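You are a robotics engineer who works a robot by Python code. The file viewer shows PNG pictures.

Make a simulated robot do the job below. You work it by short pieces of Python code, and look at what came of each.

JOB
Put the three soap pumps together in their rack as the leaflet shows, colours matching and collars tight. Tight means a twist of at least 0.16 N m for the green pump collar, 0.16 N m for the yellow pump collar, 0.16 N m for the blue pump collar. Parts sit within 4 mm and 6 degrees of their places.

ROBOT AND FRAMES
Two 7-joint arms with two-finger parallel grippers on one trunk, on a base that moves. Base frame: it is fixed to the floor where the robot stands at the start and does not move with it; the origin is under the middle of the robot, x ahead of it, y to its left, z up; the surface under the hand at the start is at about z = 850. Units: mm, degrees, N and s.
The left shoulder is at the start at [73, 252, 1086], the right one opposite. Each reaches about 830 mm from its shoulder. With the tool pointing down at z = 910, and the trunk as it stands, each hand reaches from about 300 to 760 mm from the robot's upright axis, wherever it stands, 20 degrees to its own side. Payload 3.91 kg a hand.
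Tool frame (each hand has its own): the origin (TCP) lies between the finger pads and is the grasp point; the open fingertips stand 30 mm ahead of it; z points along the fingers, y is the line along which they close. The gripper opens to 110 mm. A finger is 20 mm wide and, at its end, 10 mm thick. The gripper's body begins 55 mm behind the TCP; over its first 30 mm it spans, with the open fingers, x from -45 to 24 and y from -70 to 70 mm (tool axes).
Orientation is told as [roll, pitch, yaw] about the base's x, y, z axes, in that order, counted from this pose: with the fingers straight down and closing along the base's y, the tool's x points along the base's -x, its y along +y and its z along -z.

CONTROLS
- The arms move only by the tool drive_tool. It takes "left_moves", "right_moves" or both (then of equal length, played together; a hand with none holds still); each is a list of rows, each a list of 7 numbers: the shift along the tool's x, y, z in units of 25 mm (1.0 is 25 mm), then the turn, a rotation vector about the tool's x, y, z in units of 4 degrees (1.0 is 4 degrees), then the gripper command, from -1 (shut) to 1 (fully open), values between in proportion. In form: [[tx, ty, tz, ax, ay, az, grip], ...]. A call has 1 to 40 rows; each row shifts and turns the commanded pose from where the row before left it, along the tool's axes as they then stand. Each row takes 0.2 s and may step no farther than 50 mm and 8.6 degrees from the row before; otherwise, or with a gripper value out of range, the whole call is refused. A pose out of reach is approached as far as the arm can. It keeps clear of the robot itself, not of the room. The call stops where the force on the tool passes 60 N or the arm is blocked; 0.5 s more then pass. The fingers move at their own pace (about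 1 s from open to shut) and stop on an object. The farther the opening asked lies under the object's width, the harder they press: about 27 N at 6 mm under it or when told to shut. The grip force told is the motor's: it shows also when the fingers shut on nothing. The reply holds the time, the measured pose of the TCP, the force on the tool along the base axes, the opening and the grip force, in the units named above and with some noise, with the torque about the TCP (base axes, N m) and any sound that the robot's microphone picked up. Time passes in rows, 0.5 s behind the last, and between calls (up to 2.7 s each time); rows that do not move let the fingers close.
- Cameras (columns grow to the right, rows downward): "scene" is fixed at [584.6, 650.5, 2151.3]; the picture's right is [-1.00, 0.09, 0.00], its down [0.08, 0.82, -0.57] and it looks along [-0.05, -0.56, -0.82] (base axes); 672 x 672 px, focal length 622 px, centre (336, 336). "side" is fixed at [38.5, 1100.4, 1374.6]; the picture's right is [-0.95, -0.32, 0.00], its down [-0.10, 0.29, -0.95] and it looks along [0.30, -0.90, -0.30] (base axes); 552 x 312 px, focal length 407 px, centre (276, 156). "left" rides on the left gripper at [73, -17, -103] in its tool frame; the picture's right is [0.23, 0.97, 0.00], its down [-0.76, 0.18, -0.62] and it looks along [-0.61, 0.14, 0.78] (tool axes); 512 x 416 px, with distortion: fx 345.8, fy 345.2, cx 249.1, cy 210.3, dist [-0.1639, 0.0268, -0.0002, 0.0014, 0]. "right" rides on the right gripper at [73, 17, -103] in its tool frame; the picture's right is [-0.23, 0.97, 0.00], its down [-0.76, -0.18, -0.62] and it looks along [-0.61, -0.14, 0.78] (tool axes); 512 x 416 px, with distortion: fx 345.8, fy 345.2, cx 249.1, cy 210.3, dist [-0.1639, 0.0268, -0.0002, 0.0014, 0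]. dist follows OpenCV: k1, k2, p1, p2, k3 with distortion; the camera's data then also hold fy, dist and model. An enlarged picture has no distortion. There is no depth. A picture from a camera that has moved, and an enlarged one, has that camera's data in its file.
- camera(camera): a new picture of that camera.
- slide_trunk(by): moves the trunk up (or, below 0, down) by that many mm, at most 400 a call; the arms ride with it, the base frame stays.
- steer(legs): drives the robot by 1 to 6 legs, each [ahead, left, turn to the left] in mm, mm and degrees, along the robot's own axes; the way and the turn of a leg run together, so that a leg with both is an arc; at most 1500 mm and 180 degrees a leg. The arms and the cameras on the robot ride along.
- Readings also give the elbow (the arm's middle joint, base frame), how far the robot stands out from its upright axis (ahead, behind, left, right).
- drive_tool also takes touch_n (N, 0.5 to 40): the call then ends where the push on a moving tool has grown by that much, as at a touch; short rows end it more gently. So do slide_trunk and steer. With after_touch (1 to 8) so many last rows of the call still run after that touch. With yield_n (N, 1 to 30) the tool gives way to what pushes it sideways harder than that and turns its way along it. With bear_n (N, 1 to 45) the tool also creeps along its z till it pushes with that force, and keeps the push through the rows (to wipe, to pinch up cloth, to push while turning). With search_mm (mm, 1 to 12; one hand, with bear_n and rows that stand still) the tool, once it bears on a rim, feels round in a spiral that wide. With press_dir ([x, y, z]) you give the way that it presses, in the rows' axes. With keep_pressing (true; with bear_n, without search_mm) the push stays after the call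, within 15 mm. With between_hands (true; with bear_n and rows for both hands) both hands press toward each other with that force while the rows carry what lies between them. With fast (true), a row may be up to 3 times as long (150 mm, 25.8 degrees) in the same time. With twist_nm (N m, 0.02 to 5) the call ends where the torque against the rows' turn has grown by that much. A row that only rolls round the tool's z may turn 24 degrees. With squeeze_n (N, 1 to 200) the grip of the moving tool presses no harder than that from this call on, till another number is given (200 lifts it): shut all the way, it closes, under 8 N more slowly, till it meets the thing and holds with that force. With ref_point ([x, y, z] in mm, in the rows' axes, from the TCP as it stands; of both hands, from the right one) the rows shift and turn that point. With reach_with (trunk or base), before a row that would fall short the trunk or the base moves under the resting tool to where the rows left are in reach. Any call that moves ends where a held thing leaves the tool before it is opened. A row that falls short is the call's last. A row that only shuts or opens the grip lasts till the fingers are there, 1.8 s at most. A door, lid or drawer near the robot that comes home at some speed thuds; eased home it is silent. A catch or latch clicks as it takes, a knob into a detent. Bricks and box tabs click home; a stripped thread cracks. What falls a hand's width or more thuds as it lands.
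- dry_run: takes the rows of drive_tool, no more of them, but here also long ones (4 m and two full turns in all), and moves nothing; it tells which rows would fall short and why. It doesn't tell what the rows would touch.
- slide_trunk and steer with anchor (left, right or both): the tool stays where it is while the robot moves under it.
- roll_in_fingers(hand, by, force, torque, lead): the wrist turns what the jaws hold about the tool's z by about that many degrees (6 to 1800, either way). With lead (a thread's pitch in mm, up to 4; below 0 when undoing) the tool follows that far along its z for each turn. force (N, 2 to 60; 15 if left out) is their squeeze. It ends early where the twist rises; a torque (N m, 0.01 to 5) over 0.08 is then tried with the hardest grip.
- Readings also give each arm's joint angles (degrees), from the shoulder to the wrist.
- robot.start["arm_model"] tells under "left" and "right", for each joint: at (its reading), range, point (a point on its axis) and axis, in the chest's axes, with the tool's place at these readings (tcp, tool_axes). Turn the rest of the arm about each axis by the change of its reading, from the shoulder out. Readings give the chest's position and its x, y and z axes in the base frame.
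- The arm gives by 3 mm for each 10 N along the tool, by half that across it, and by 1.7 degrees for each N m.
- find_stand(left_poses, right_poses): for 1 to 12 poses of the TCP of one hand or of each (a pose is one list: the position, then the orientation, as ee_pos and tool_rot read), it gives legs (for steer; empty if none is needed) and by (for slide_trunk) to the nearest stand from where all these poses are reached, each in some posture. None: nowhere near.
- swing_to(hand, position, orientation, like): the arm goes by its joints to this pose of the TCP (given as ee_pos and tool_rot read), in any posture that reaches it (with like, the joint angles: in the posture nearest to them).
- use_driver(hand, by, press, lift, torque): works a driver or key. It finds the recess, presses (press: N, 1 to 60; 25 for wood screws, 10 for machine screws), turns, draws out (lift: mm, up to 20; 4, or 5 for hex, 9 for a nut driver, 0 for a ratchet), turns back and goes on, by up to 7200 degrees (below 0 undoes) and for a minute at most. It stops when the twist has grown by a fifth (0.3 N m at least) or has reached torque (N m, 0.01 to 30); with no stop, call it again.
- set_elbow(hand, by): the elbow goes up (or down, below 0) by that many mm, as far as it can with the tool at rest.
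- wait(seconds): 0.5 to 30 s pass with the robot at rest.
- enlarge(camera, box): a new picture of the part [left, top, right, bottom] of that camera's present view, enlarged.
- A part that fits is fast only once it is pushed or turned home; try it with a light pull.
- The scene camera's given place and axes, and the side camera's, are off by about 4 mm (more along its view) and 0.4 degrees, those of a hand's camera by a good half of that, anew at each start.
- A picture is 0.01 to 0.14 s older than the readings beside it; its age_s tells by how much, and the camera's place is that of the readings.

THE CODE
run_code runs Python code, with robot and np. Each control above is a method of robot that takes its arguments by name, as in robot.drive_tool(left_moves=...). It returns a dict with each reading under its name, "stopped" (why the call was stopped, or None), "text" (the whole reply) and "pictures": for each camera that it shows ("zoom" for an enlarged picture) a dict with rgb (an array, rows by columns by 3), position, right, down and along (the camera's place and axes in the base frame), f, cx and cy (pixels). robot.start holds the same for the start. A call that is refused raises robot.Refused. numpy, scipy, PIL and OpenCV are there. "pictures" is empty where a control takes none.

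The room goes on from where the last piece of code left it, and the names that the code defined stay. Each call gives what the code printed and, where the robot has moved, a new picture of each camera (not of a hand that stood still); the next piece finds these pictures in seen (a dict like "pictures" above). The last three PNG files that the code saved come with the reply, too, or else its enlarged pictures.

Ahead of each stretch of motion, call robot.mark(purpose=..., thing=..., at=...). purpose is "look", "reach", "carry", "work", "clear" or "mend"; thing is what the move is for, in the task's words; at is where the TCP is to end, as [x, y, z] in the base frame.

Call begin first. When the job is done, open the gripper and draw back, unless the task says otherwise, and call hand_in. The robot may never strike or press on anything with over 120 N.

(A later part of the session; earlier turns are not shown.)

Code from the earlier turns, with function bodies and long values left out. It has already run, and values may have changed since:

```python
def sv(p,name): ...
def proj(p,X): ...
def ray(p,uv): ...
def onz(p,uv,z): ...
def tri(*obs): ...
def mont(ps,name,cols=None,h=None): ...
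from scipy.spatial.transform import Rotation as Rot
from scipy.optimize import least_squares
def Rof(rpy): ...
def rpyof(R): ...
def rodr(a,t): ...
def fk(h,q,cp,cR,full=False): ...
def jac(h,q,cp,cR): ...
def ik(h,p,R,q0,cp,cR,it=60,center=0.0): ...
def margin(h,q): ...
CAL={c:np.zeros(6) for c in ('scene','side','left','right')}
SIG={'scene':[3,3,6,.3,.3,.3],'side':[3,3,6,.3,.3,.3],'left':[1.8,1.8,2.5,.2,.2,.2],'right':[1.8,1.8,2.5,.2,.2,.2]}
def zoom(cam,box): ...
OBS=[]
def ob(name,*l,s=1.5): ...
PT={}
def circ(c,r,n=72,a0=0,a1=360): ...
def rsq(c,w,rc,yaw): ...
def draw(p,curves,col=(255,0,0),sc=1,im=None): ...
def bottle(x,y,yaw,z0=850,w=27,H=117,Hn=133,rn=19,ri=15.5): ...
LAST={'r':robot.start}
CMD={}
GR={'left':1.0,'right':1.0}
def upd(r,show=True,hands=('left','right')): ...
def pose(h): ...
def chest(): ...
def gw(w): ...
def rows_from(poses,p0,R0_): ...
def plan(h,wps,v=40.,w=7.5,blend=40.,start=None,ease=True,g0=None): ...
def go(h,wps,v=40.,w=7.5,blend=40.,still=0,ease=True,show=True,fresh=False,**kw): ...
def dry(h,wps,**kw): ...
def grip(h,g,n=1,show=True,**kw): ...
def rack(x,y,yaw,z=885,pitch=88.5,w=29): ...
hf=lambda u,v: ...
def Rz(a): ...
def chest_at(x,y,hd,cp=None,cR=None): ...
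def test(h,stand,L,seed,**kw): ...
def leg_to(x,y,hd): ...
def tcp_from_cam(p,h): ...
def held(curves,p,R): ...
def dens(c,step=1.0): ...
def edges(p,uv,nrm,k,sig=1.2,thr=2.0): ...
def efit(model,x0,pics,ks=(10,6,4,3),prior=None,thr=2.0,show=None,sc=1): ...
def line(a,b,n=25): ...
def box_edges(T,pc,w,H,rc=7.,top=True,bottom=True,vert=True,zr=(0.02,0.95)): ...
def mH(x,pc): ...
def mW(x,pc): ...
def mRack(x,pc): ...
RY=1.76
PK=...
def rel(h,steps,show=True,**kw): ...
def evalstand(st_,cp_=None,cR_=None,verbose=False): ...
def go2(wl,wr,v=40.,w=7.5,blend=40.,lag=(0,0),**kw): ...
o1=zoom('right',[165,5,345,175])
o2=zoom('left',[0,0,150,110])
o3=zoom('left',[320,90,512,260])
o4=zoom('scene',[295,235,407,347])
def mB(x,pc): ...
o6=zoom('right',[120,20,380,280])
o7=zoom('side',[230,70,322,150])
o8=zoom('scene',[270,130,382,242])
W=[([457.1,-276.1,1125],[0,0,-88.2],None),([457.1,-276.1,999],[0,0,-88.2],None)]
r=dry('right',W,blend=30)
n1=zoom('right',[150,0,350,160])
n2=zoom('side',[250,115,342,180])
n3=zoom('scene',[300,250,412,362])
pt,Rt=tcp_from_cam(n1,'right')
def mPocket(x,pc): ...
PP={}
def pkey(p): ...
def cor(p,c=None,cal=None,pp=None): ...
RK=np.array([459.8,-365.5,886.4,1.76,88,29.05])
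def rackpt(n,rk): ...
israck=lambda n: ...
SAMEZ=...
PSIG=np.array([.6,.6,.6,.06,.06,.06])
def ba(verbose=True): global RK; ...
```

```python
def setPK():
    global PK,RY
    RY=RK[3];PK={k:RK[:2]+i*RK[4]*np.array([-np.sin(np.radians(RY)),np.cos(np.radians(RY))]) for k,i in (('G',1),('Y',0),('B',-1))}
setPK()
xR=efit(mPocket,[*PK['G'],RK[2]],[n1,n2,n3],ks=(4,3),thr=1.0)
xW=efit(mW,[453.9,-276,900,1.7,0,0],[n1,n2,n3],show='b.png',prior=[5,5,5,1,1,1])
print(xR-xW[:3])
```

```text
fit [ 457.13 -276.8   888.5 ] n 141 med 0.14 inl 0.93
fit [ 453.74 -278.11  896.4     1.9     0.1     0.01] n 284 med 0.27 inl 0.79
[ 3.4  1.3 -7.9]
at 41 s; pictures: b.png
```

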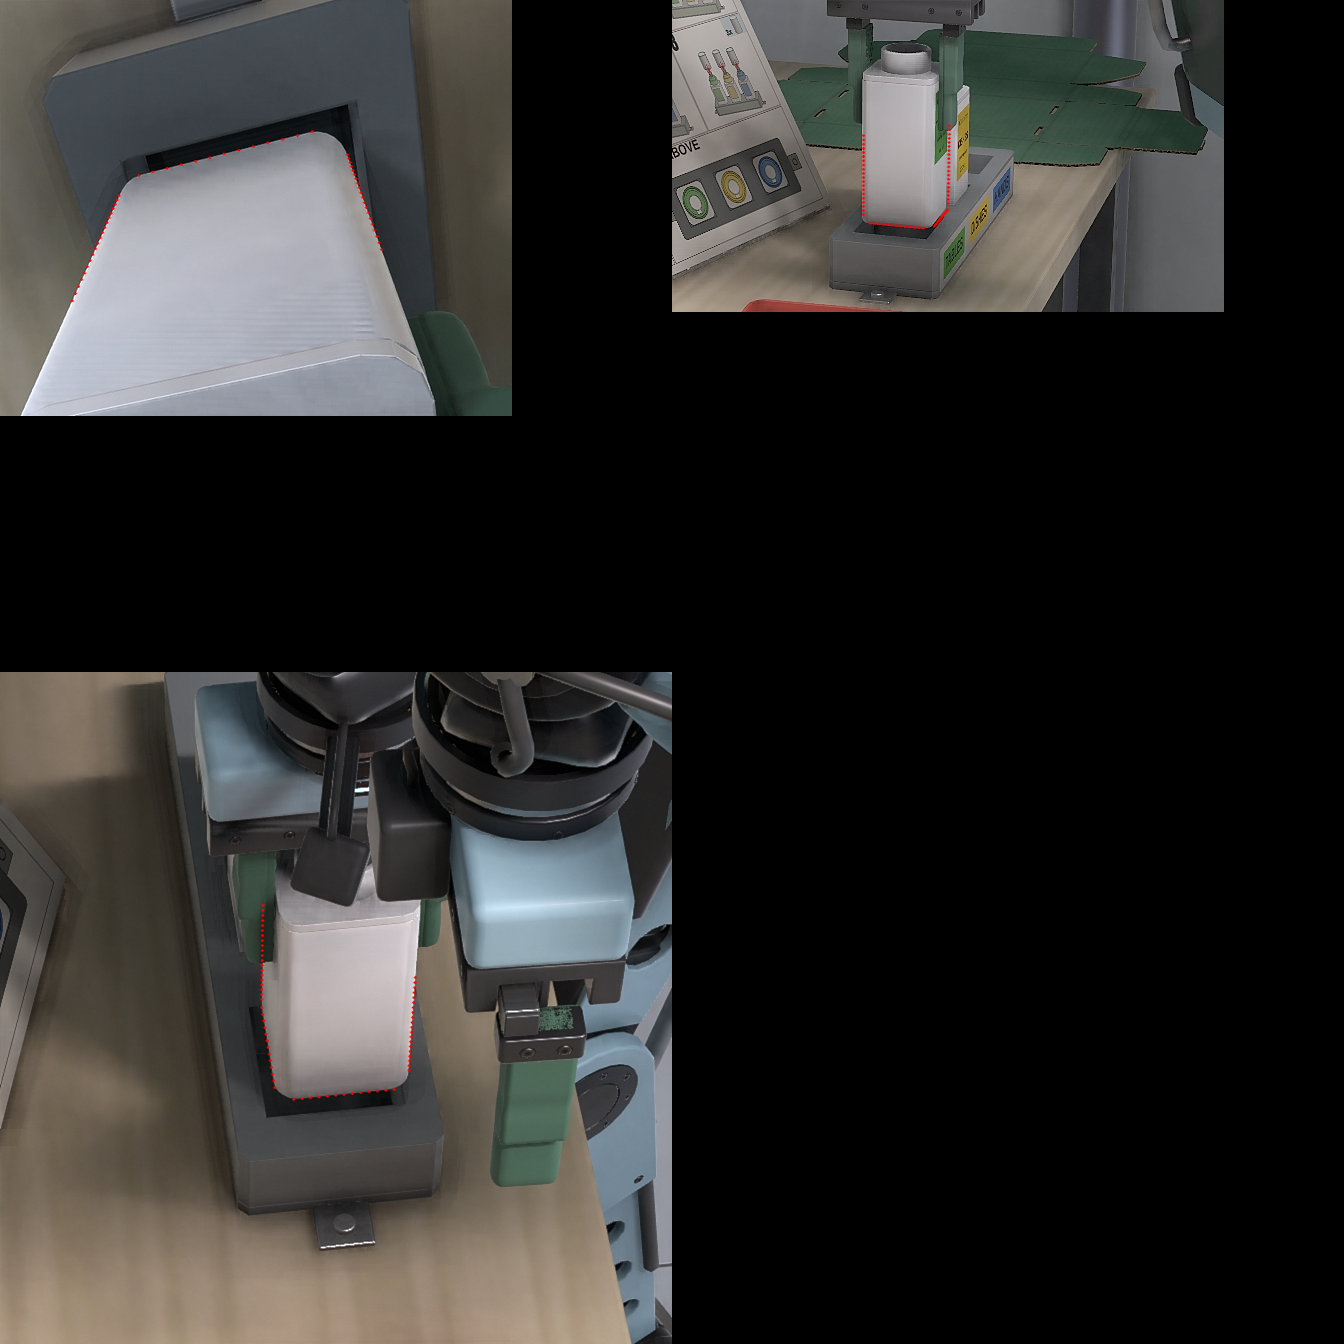

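```python
d=(3.4,1.3)
r=rel('right',[(d[0]*.7,d[1]*.7,-1,-.1),(*d,-2,-.1),(*d,-3.5,-.1)]+[(*d,-z,-.1) for z in np.arange(7,48,3.5)],touch_n=7)
n1=zoom('right',[150,0,350,160]);n2=zoom('side',[250,115,342,180]);print(tcp_from_cam(n1,'right')[0]);mont([n1,n2],'a.png')
```

```text
t 42.3 stopped stopped in row 6 (right hand): the force on the tool changed by as much as was asked; the commanded pose now lies on the row's line, as far along as the tool got
 right p[459.1, -274.8, 994.9] rot[-0.1, 0.1, -88.1] F[-0.8, 0.6, -0.1] T[0.04, -0.04, 0.03] w55.4 g27.2 q[116, -2, -110, 96, -80, 68, 32]
   ["right joints allow a turn about the tool's z of: [140.0, -200.0]", "stopped in row 6 (right hand): the force on the tool changed by as much as was asked; the commanded pose now lies on the row's line, as far along as the tool got"]
[ 458.3 -275.7  994.6]
at 42 s; pictures: scene, right, side, a.png
```

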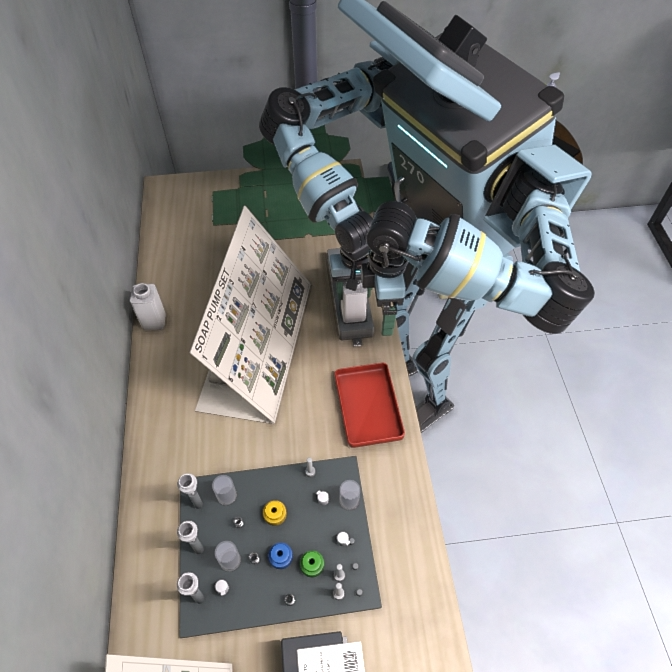

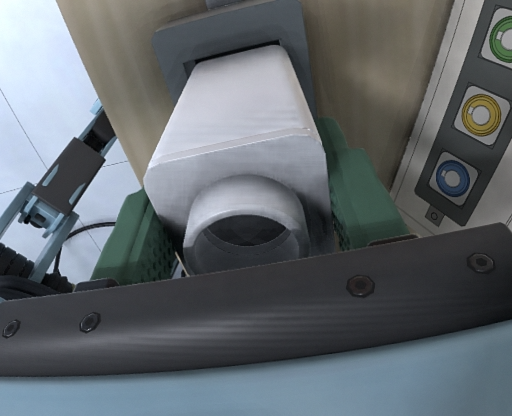

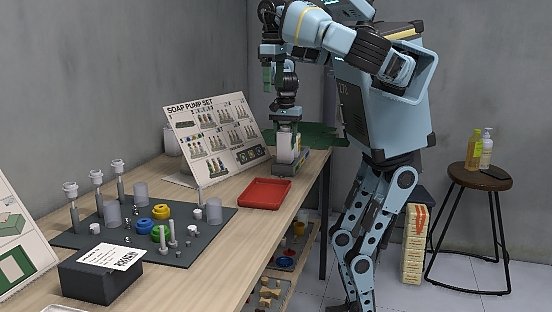

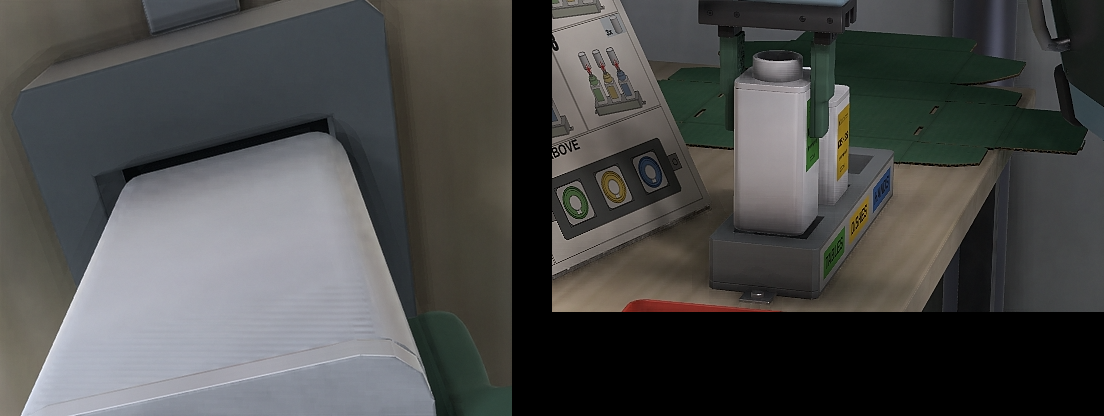

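```python
n3=zoom('scene',[300,250,412,362])
ob('pG_fl',(n1,(94,177)));ob('pG_bl',(n1,(332,116)))
xR=efit(mPocket,[*PK['G'],RK[2]],[n1,n2,n3],ks=(4,3),thr=1.0,show='a.png')
xW=efit(mW,[459.2,-278,890,1.9,0,0],[n1,n2,n3],show='b.png',prior=[5,5,5,1,1,1],ks=(6,4,3))
print(xR-xW[:3])
```

```text
fit [ 457.05 -276.61  888.48] n 124 med 0.24 inl 0.93
fit [ 459.48 -279.55  887.28    2.38   -0.59   -0.46] n 208 med 0.53 inl 0.83
[-2.4  2.9  1.2]
at 42 s; pictures: a.png, b.png
```

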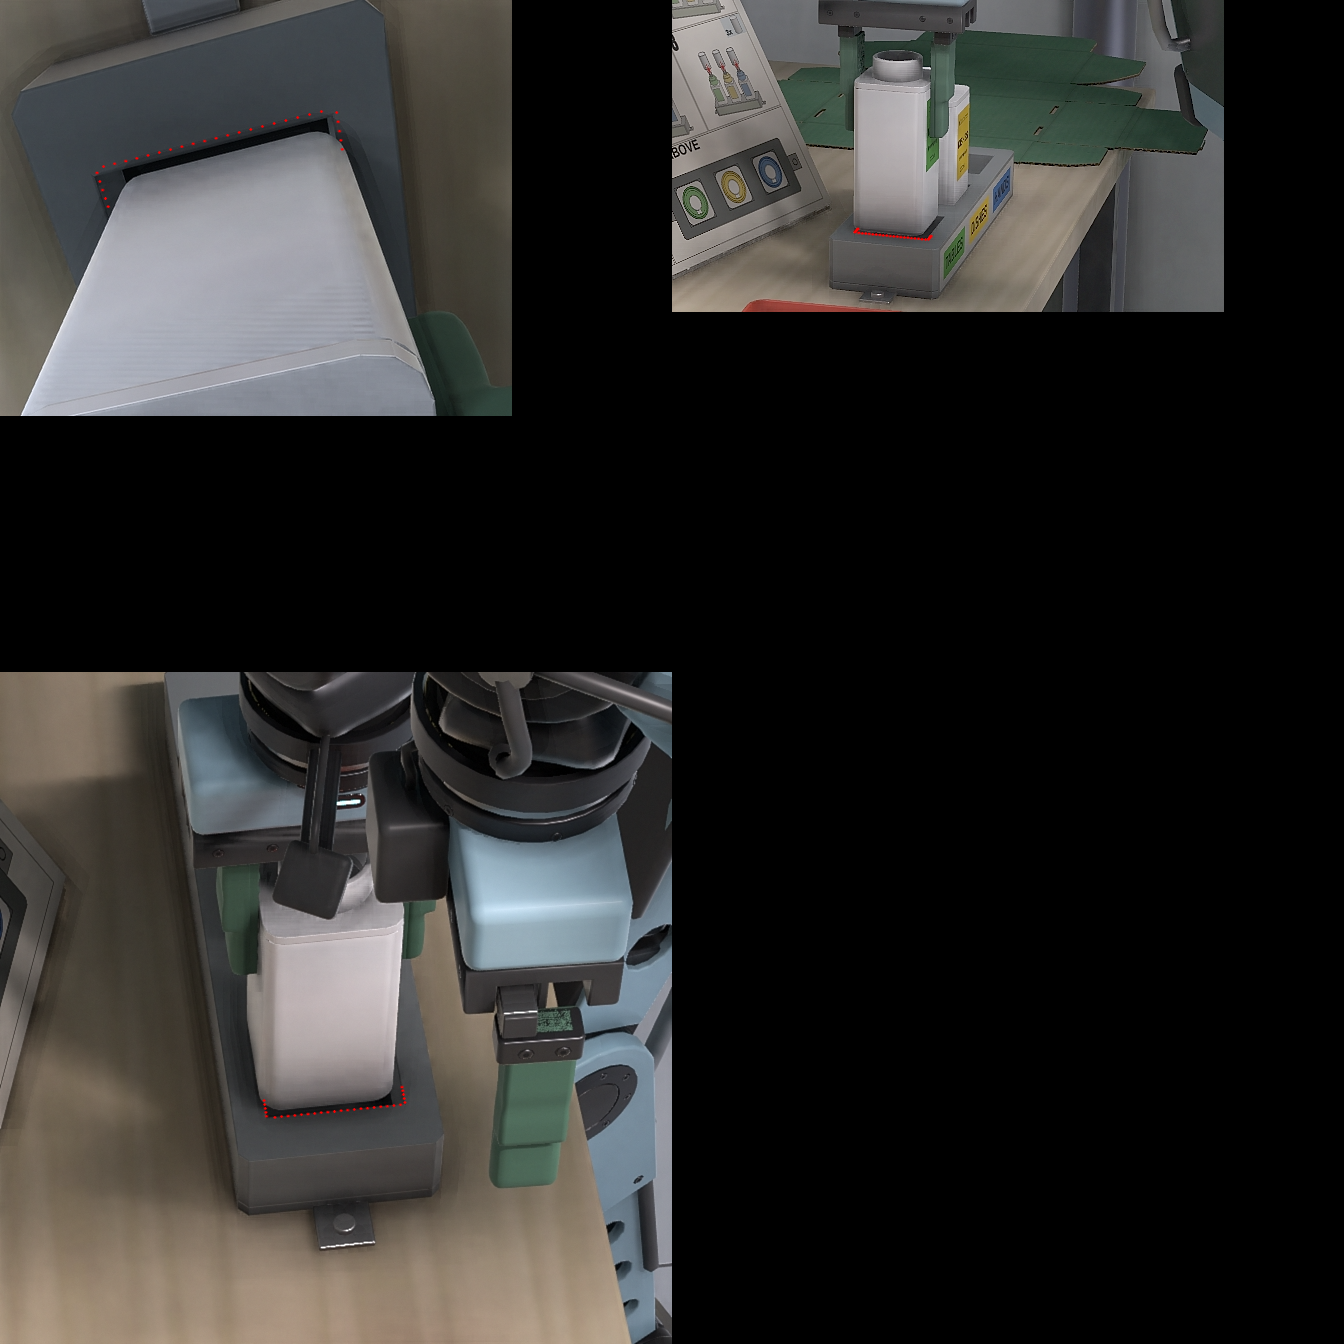

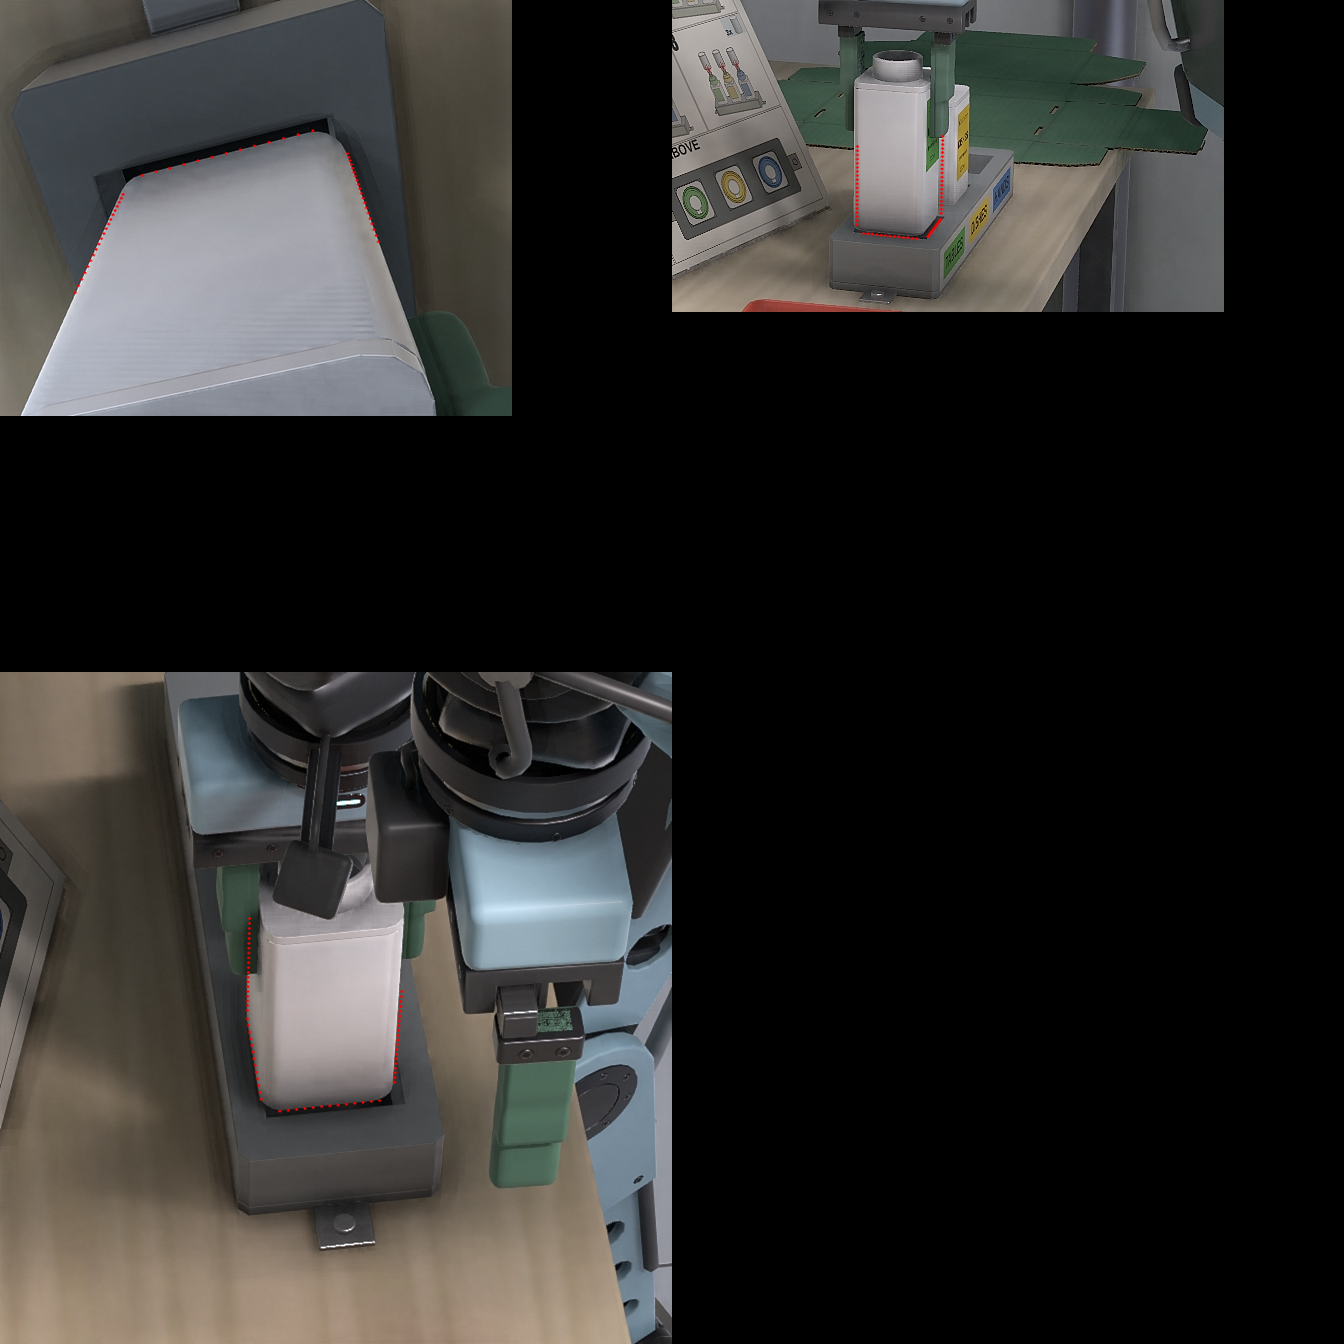

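```python
d=(-3.1,2.0)
r=rel('right',[(d[0]*.5,d[1]*.5,1.5,0),(*d,1.5,0),(*d,0,0),(*d,-2,0)]+[(*d,-z,0) for z in np.arange(5,40,3.5)],touch_n=7)
n1=zoom('right',[150,0,350,160]);n2=zoom('side',[250,115,342,180]);print(tcp_from_cam(n1,'right')[0]);mont([n1,n2],'a.png')
```

```text
t 44.0 stopped stopped in row 6 (right hand): the force on the tool changed by as much as was asked; the commanded pose now lies on the row's line, as far along as the tool got
 right p[456.6, -273.8, 993.7] rot[-0.1, 0.0, -88.1] F[0.4, 0.0, -0.3] T[0.0, 0.02, 0.02] w55.4 g27.0 q[116, -3, -110, 96, -80, 68, 32]
   ["right joints allow a turn about the tool's z of: [140.0, -200.0]", "stopped in row 6 (right hand): the force on the tool changed by as much as was asked; the commanded pose now lies on the row's line, as far along as the tool got"]
[ 455.3 -274.   993.8]
at 44 s; pictures: scene, right, side, a.png
```

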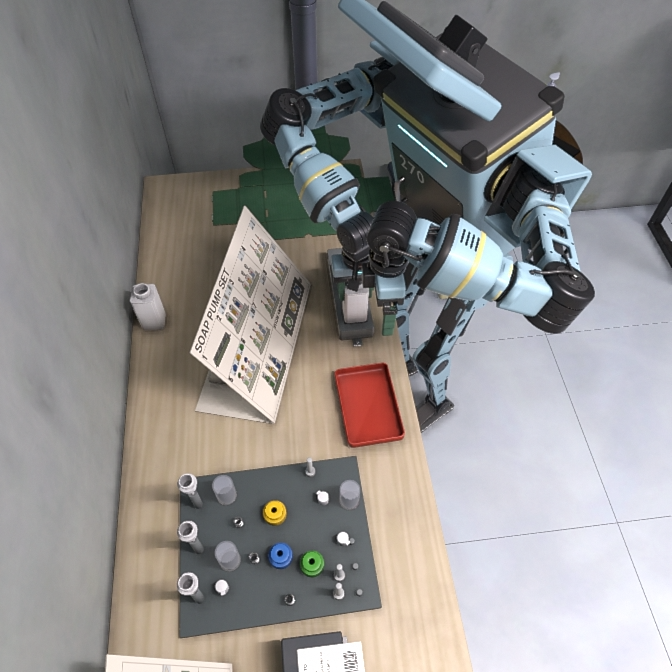

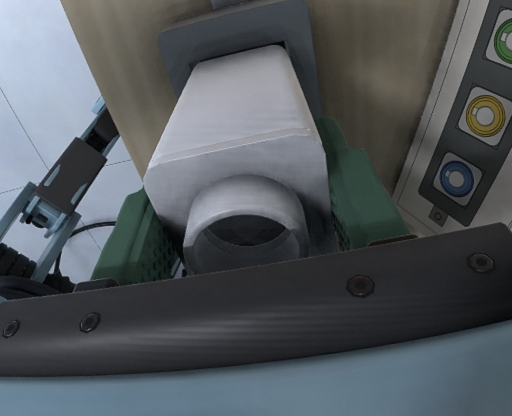

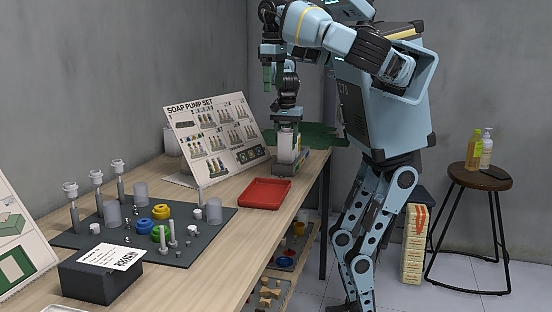

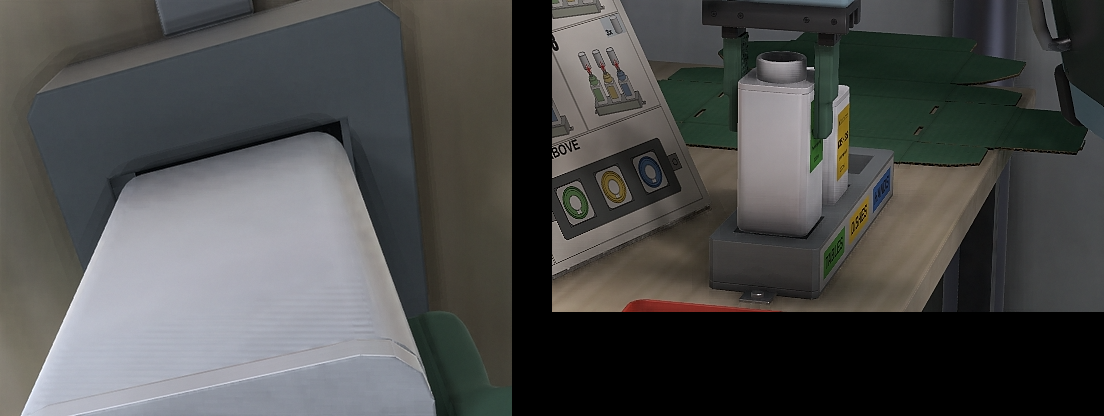

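```python
n3=zoom('scene',[325,285,385,345]);n4=zoom('right',[175,25,305,95])
mont([n3,n4],'a.png')
pc=cor(n1)
for uv in [(109,179),(346,118),(150,171),(310,131)]: print(Rz(-RY)@(onz(pc,uv,888.5)-np.r_[PK['G'],0]))
```

```text
[-29.8  27.7 888.5]
[ 27.7  28.  888.5]
[-19.6  27.2 888.5]
[ 19.1  27.2 888.5]
at 44 s; pictures: a.png
```

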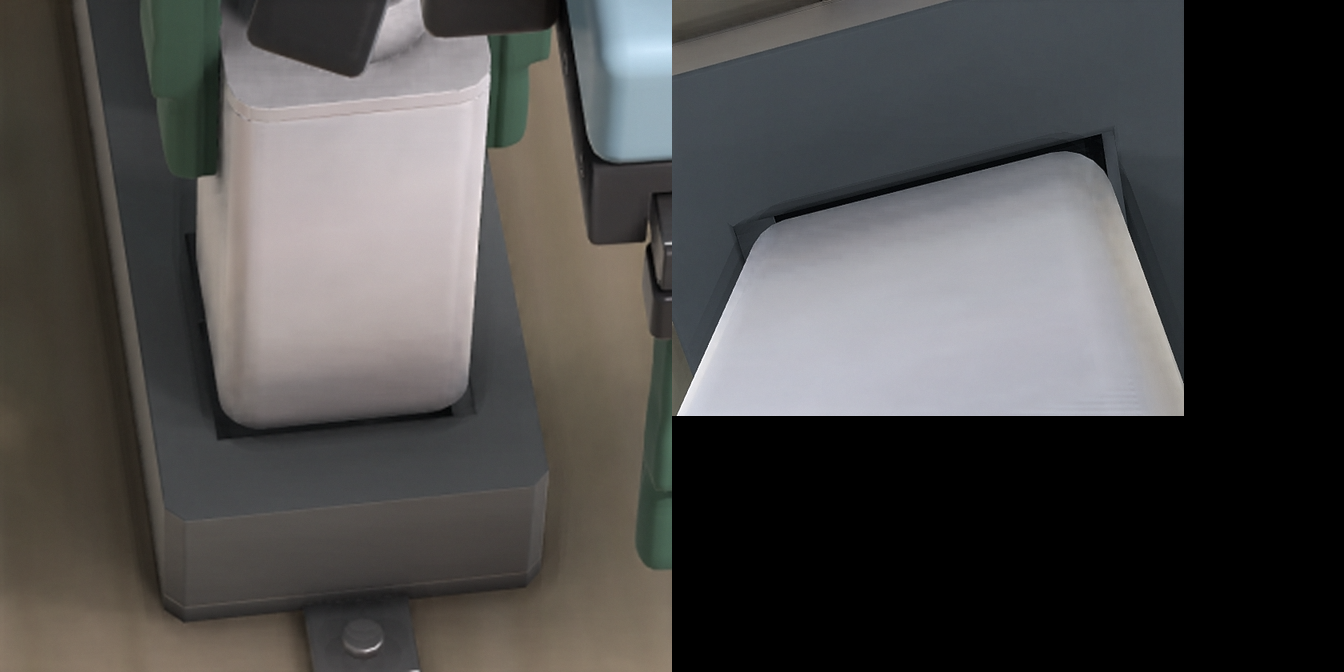

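```python
def search(h,n=3,show=True,**kw):
    r=robot.drive_tool(**{h+'_moves':[[0,0,0,0,0,0,GR[h]]]*n},**kw);upd(r,show,(h,));CMD.pop(h,None)
    print('  ',[l for l in r['text'].split('\n') if not any(l.startswith(k) for k in('time','left_','right_','trunk','robot x','stands','chest'))]);return r
r=search('right',bear_n=8,search_mm=3)
n1=zoom('right',[150,0,350,160]);n2=zoom('side',[250,115,342,180]);print(tcp_from_cam(n1,'right')[0]);mont([n1,n2],'a.png')
```

```text
t 53.4 stopped stopped in row 3 (right hand): it sank and bears again, or is held from two sides; the commanded pose is now the measured one
 right p[454.6, -277.2, 962.6] rot[1.1, 0.9, -88.2] F[1.0, 0.0, 0.2] T[0.0, -0.02, -0.02] w55.4 g26.2 q[113, -4, -113, 96, -84, 66, 34]
   ["right joints allow a turn about the tool's z of: [140.0, -200.0]", 'the right tool went since the first touch: [-1.7, -2.9, 0.9]', 'stopped in row 3 (right hand): it sank and bears again, or is held from two sides; the commanded pose is now the measured one']
[ 454.8 -276.8  962. ]
at 53 s; pictures: scene, right, side, a.png
```

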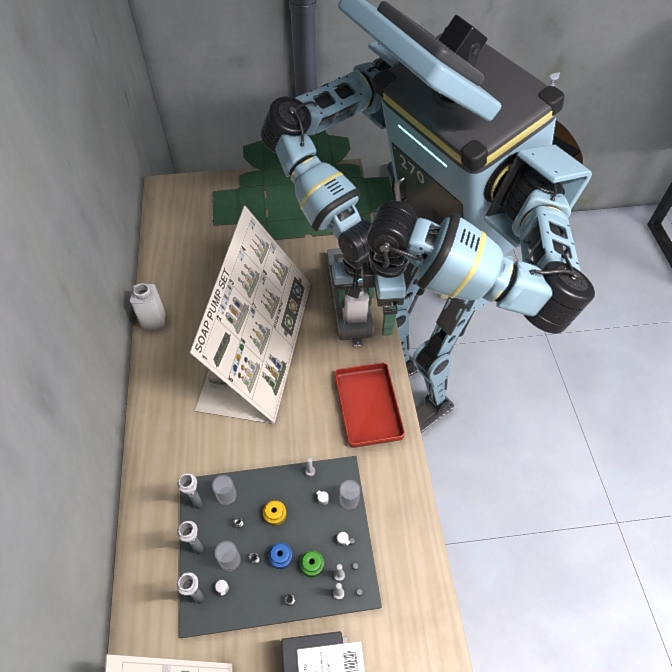

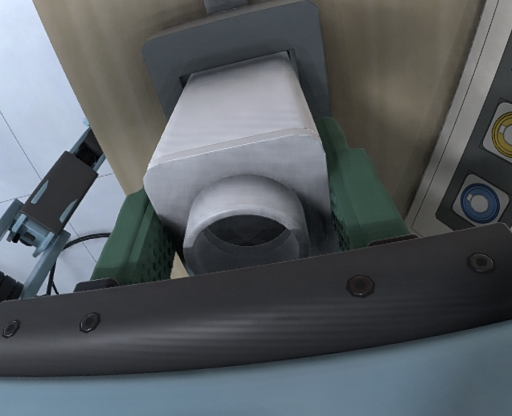

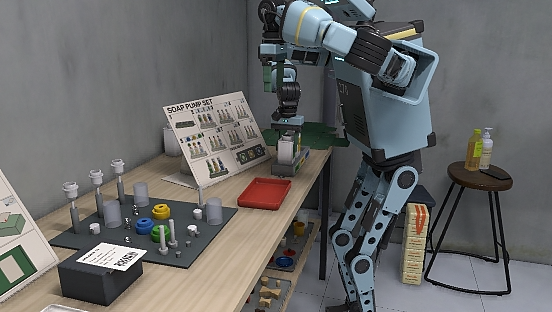

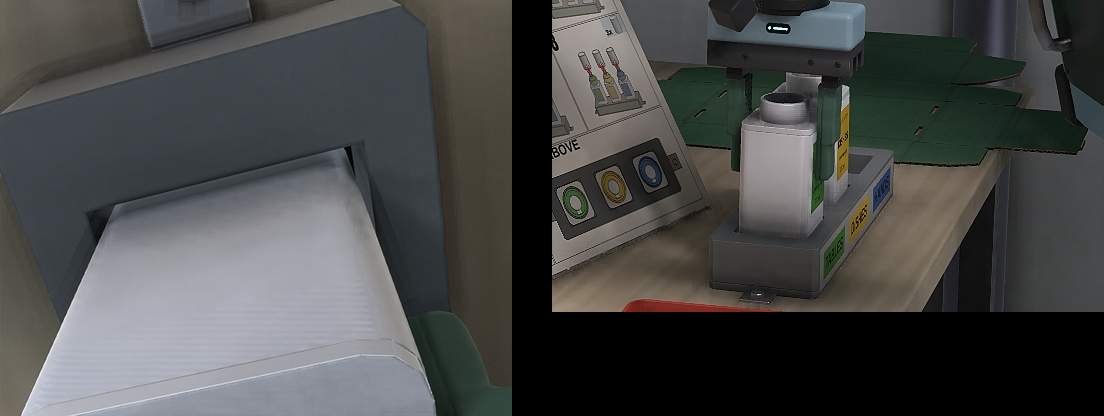

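```python
robot.mark(purpose='clear',thing='green bottle',at=[600,-740,1080])
grip('right',gw(80),show=False)
W=[([456,-276.5,1085],[0,0,-88],None),([490,-540,1090],[0,0,-60],None),([600,-740,1080],[0,0,-30],None)]
CMD.pop('right',None)
r=dry('right',W,blend=[35,80])
if 'every row' in r['text']: go('right',W,blend=[35,80])
o4=zoom('scene',[295,235,407,347]);o5=zoom('side',[250,115,342,180]);mont([o4,o5],'a.png')
B2=np.array([968.3,-326.6])
for stQ in [(215,-400,-30),(215,-440,-30),(210,-470,-35)]:
    print(stQ)
    for t in (0,15,25):
        test('left',stQ,[('B2 t%d'%t,[*B2,960],[0,-t,0]),('B2 hi',[*B2,1100],[0,-t,0])],[100,50,-90,60,100,-90,20])
```

```text
17 right hand would fall short: row 11, 12, 13, 14, 15, 16, 17 (row 11: joint 4 at its end (1 is at the shoulder); short by 20.0 mm and 2.0 degrees; another posture of the arm reaches the last pose; with reach_with the robot looks for a place from which the rows are in reach)
(215, -400, -30)
   B2 t0 [ 95  35 -91  36  90 -82  32] err 0.0 elbow [ 694 -193 1195] margin 33
   B2 hi [ 112   36 -100   39   99  -92   33] err 0.0 elbow [ 694 -185 1275] margin 23
   B2 t15 [ 93  46 -88  62  75 -71  49] err 0.0 elbow [ 687 -128 1191] margin 44
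   B2 hi [111  47 -95  64  83 -82  47] err 0.0 elbow [ 688 -123 1267] margin 33
   B2 t25 [ 90  50 -86  72  62 -67  59] err 0.0 elbow [ 680 -104 1183] margin 48
   B2 hi [108  52 -91  75  72 -78  55] err 0.0 elbow [ 683  -97 1255] margin 37
(215, -440, -30)
   B2 t0 [ 95  41 -91  42  91 -81  31] err 0.0 elbow [ 692 -197 1197] margin 34
   B2 hi [ 113   42 -101   44   98  -92   32] err 0.0 elbow [ 692 -190 1276] margin 23
   B2 t15 [ 92  51 -87  65  75 -71  47] err 0.0 elbow [ 680 -138 1192] margin 44
   B2 hi [111  52 -94  67  83 -83  45] err 0.0 elbow [ 680 -132 1264] margin 32
   B2 t25 [ 88  55 -85  75  63 -66  56] err 0.0 elbow [ 671 -114 1185] margin 49
   B2 hi [107  57 -90  78  72 -78  52] err 0.0 elbow [ 672 -107 1251] margin 37
(210, -470, -35)
   B2 t0 [ 94  55 -91  52  91 -80  32] err 0.0 elbow [ 696 -190 1202] margin 35
   B2 hi [ 115   55 -102   54   96  -92   33] err 0.0 elbow [ 695 -185 1274] margin 23
   B2 t15 [ 89  63 -85  72  76 -70  46] err 0.0 elbow [ 678 -141 1196] margin 45
   B2 hi [110  65 -92  74  81 -84  44] err 0.0 elbow [ 678 -136 1256] margin 31
   B2 t25 [ 85  67 -83  81  64 -64  56] err 0.0 elbow [ 667 -119 1192] margin 51
   B2 hi [105  69 -86  84  71 -79  51] err 0.0 elbow [ 667 -113 1243] margin 36
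at 54 s; pictures: scene, right, side, a.png
```

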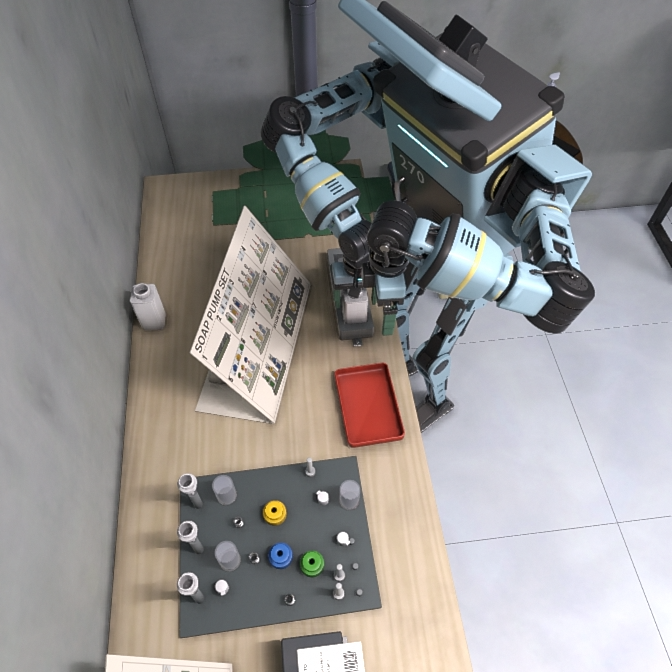

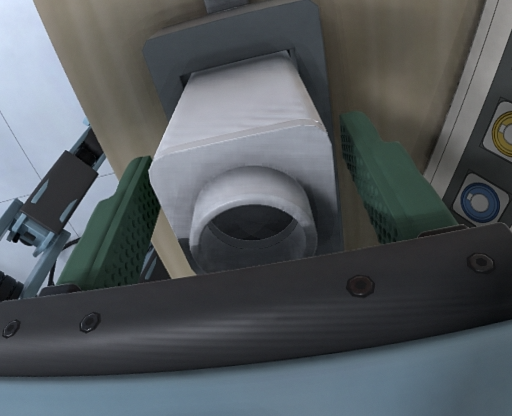

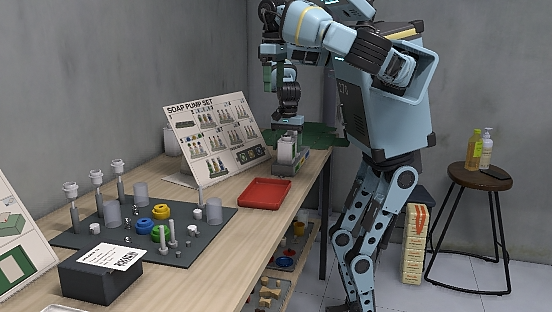

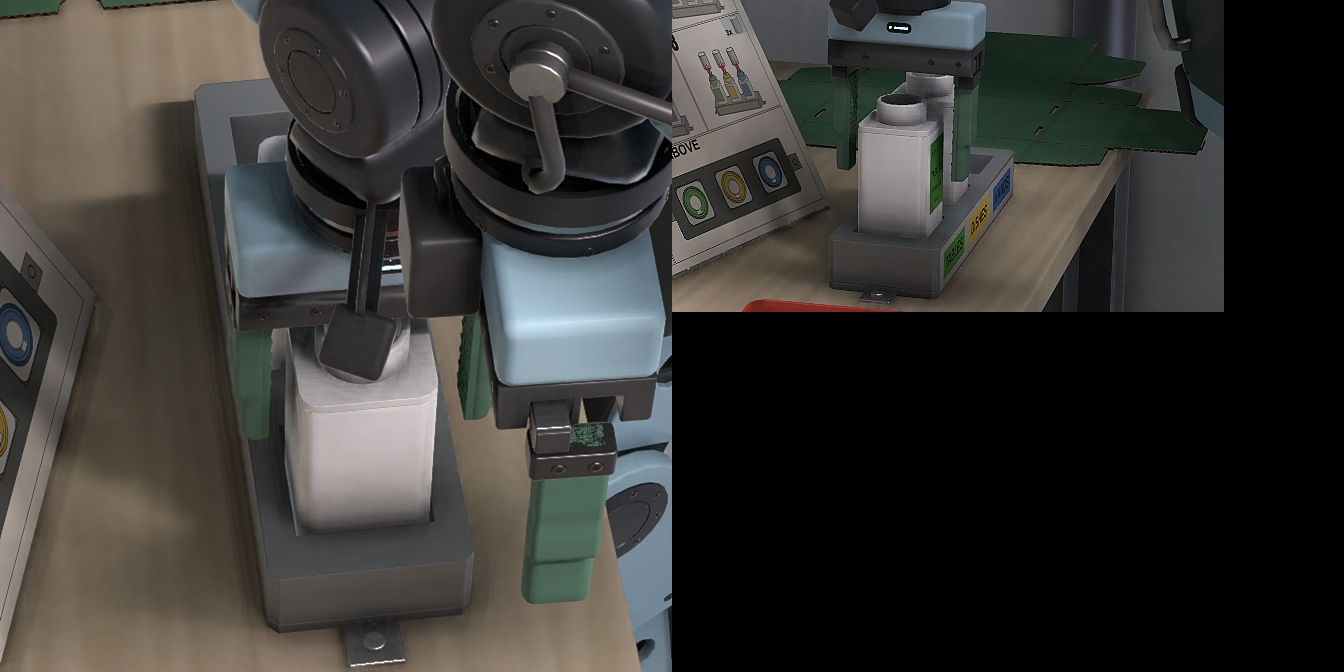

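```python
W=[([456,-276.5,1095],[0,0,-88],None),([575,-520,1110],[0,0,-60],None),([650,-780,1080],[0,0,-30],None)]
r=dry('right',W,blend=[35,80])
if 'every row' in r['text']: go('right',W,blend=[35,80])
o4=zoom('scene',[295,235,407,347]);o5=zoom('side',[250,115,342,180]);mont([o4,o5],'a.png')
```

```text
19 every row is in reach
t 58.4 stopped None
 right p[651.6, -779.7, 1079.2] rot[-0.2, 0.4, -30.0] F[-0.4, -0.1, -0.7] T[0.01, -0.01, 0.06] w79.8 g0.0 q[123, 99, -100, 129, -86, 99, -90]
  off [ 1.6  0.3 -0.8] rows 19
   ["right joints allow a turn about the tool's z of: [260.0, -80.0]"]
at 58 s; pictures: scene, right, side, a.png
```

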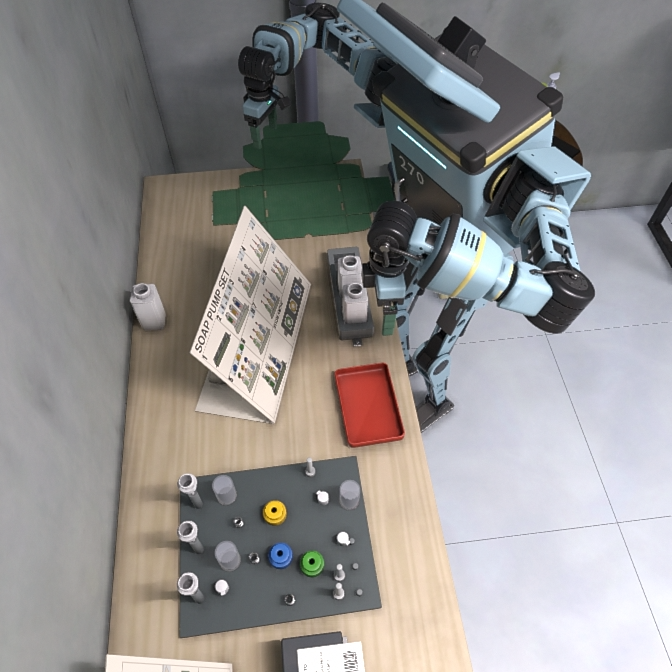

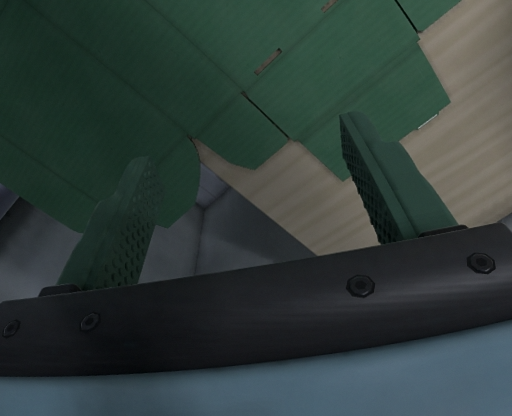

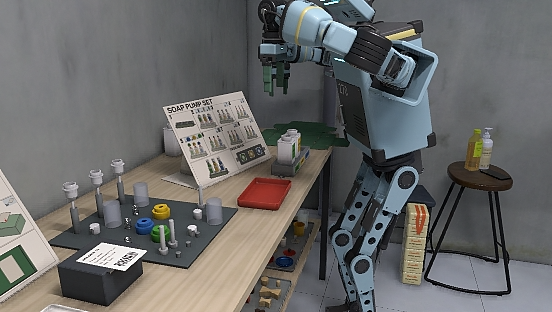

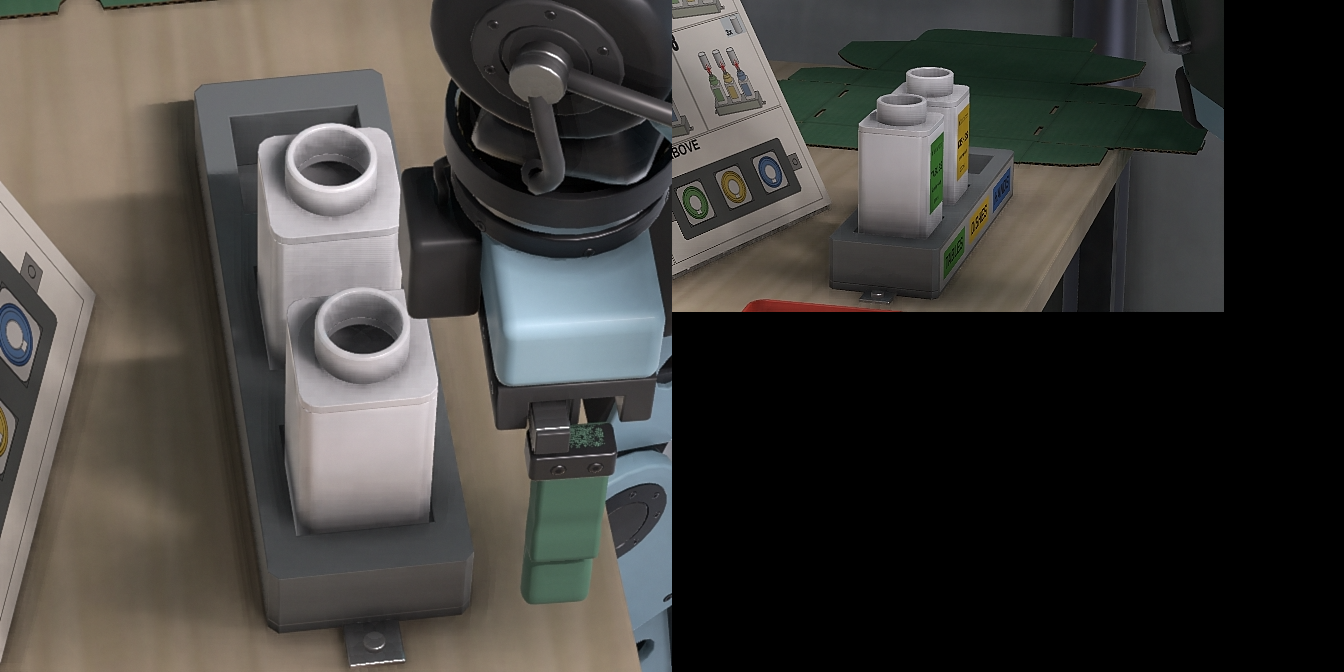

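```python
B2=np.array([968.3,-326.6])
robot.mark(purpose='reach',thing='bottle behind the leaflet',at=[968,-327,958])
r=robot.steer(legs=[leg_to(208,-440,-30)]);upd(r);print(r['robot x, y, heading'],r['chest position'],r['left_elbow'],r['right_elbow']);CMD.clear()
def segd(a,b,c,d):
    s=np.linspace(0,1,40)[:,None];A=a+(b-a)*s;B=c+(d-c)*s
    D=np.linalg.norm(A[:,None]-B[None],axis=2);i=np.unravel_index(D.argmin(),D.shape);return round(D.min()),round(i[0]/39,2)
def leafclear(h='left',q=None):
    cp,cR=chest();p,R,pts,_=fk(h,LAST['r'][h+'_joint angles'] if q is None else q,cp,cR,True)
    return dict(elbow=np.round(pts[3]),upper=segd(pts[1],pts[3],PT['lf1'],PT['lf2']),fore=segd(pts[3],pts[5],PT['lf1'],PT['lf2']))
print(leafclear())
```

```text
t 61.6 stopped None
 left p[727.6, -413.7, 1221.0] rot[0.0, 0.0, -60.1] F[-0.3, 0.3, -0.9] T[-0.03, 0.01, -0.04] w100.2 g0.0 q[124, 52, -85, 102, 107, -107, 23]
 right p[215.4, -969.4, 1080.8] rot[-0.3, 0.5, -89.9] F[-0.3, -0.3, -0.3] T[0.07, 0.02, -0.02] w79.8 g0.1 q[123, 99, -100, 130, -86, 99, -90]
[203.2, -435.9, -30.5] [211.7, -438.7, 1237.1] [665.9, -125.9, 1310.7] [-87.5, -943.0, 1219.3]
{'elbow': array([ 664., -129., 1311.]), 'upper': (231, np.float64(1.0)), 'fore': (231, np.float64(0.0))}
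at 62 s; pictures: scene, right, left, side
```

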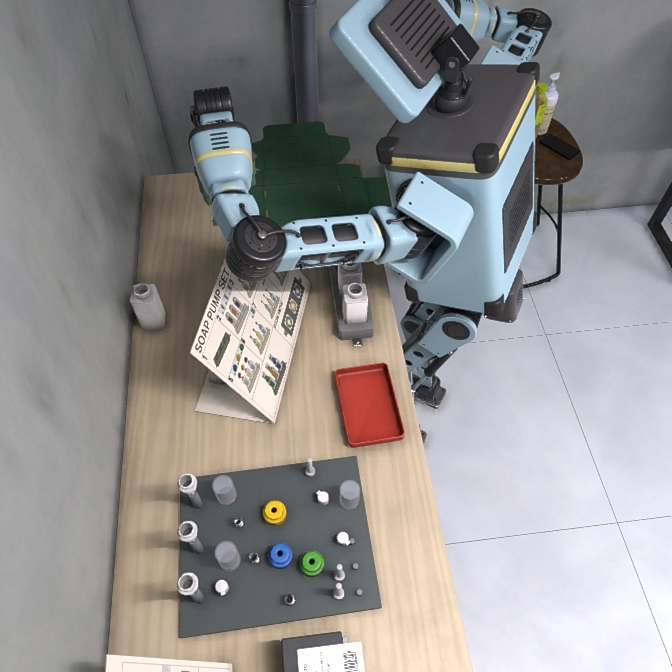

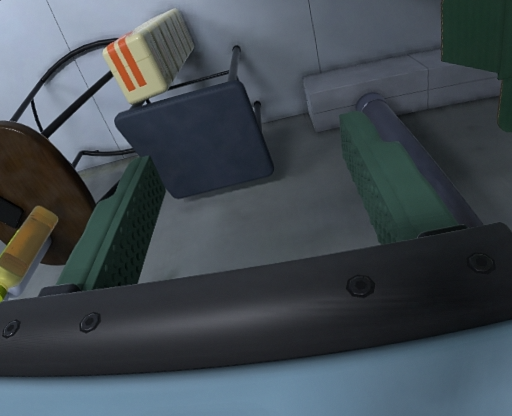

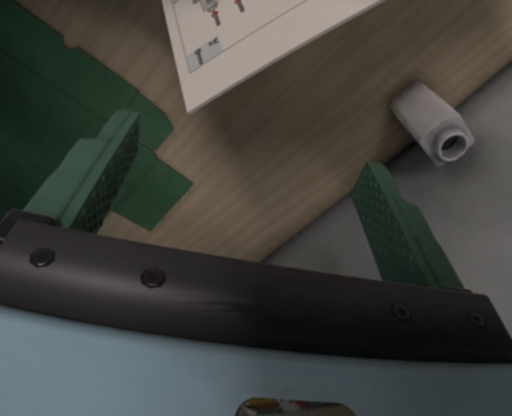

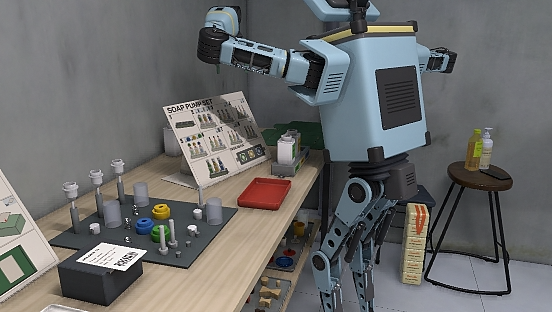

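```python
u1=zoom('left',[375,70,490,175])
W=[([880,-335,1190],[0,-12,-12],None),([936,-326.6,1050],[0,-20,-1.3],None)]
r=dry('left',W,blend=70)
if 'every row' in r['text']: go('left',W,blend=70)
print(leafclear(),LAST['r']['left_elbow'])
u2=zoom('left',[160,20,350,220]);u3=zoom('scene',[100,170,280,350]);mont([u1,u2],'a.png');mont([u3],'b.png')
```

```text
12 every row is in reach
t 64.5 stopped None
 left p[937.2, -327.9, 1045.2] rot[0.0, -19.8, -1.6] F[-1.2, -0.5, 0.3] T[0.02, 0.0, 0.01] w100.2 g0.0 q[107, 59, -95, 81, 76, -75, 54]
  off [ 1.2 -1.3 -4.8] rows 12
   ["left joints allow a turn about the tool's z of: [220.0, -120.0]"]
{'elbow': array([ 663., -100., 1237.]), 'upper': (179, np.float64(1.0)), 'fore': (116, np.float64(0.51))} [665.4, -100.5, 1235.9]
at 64 s; pictures: scene, left, side, a.png, b.png
```

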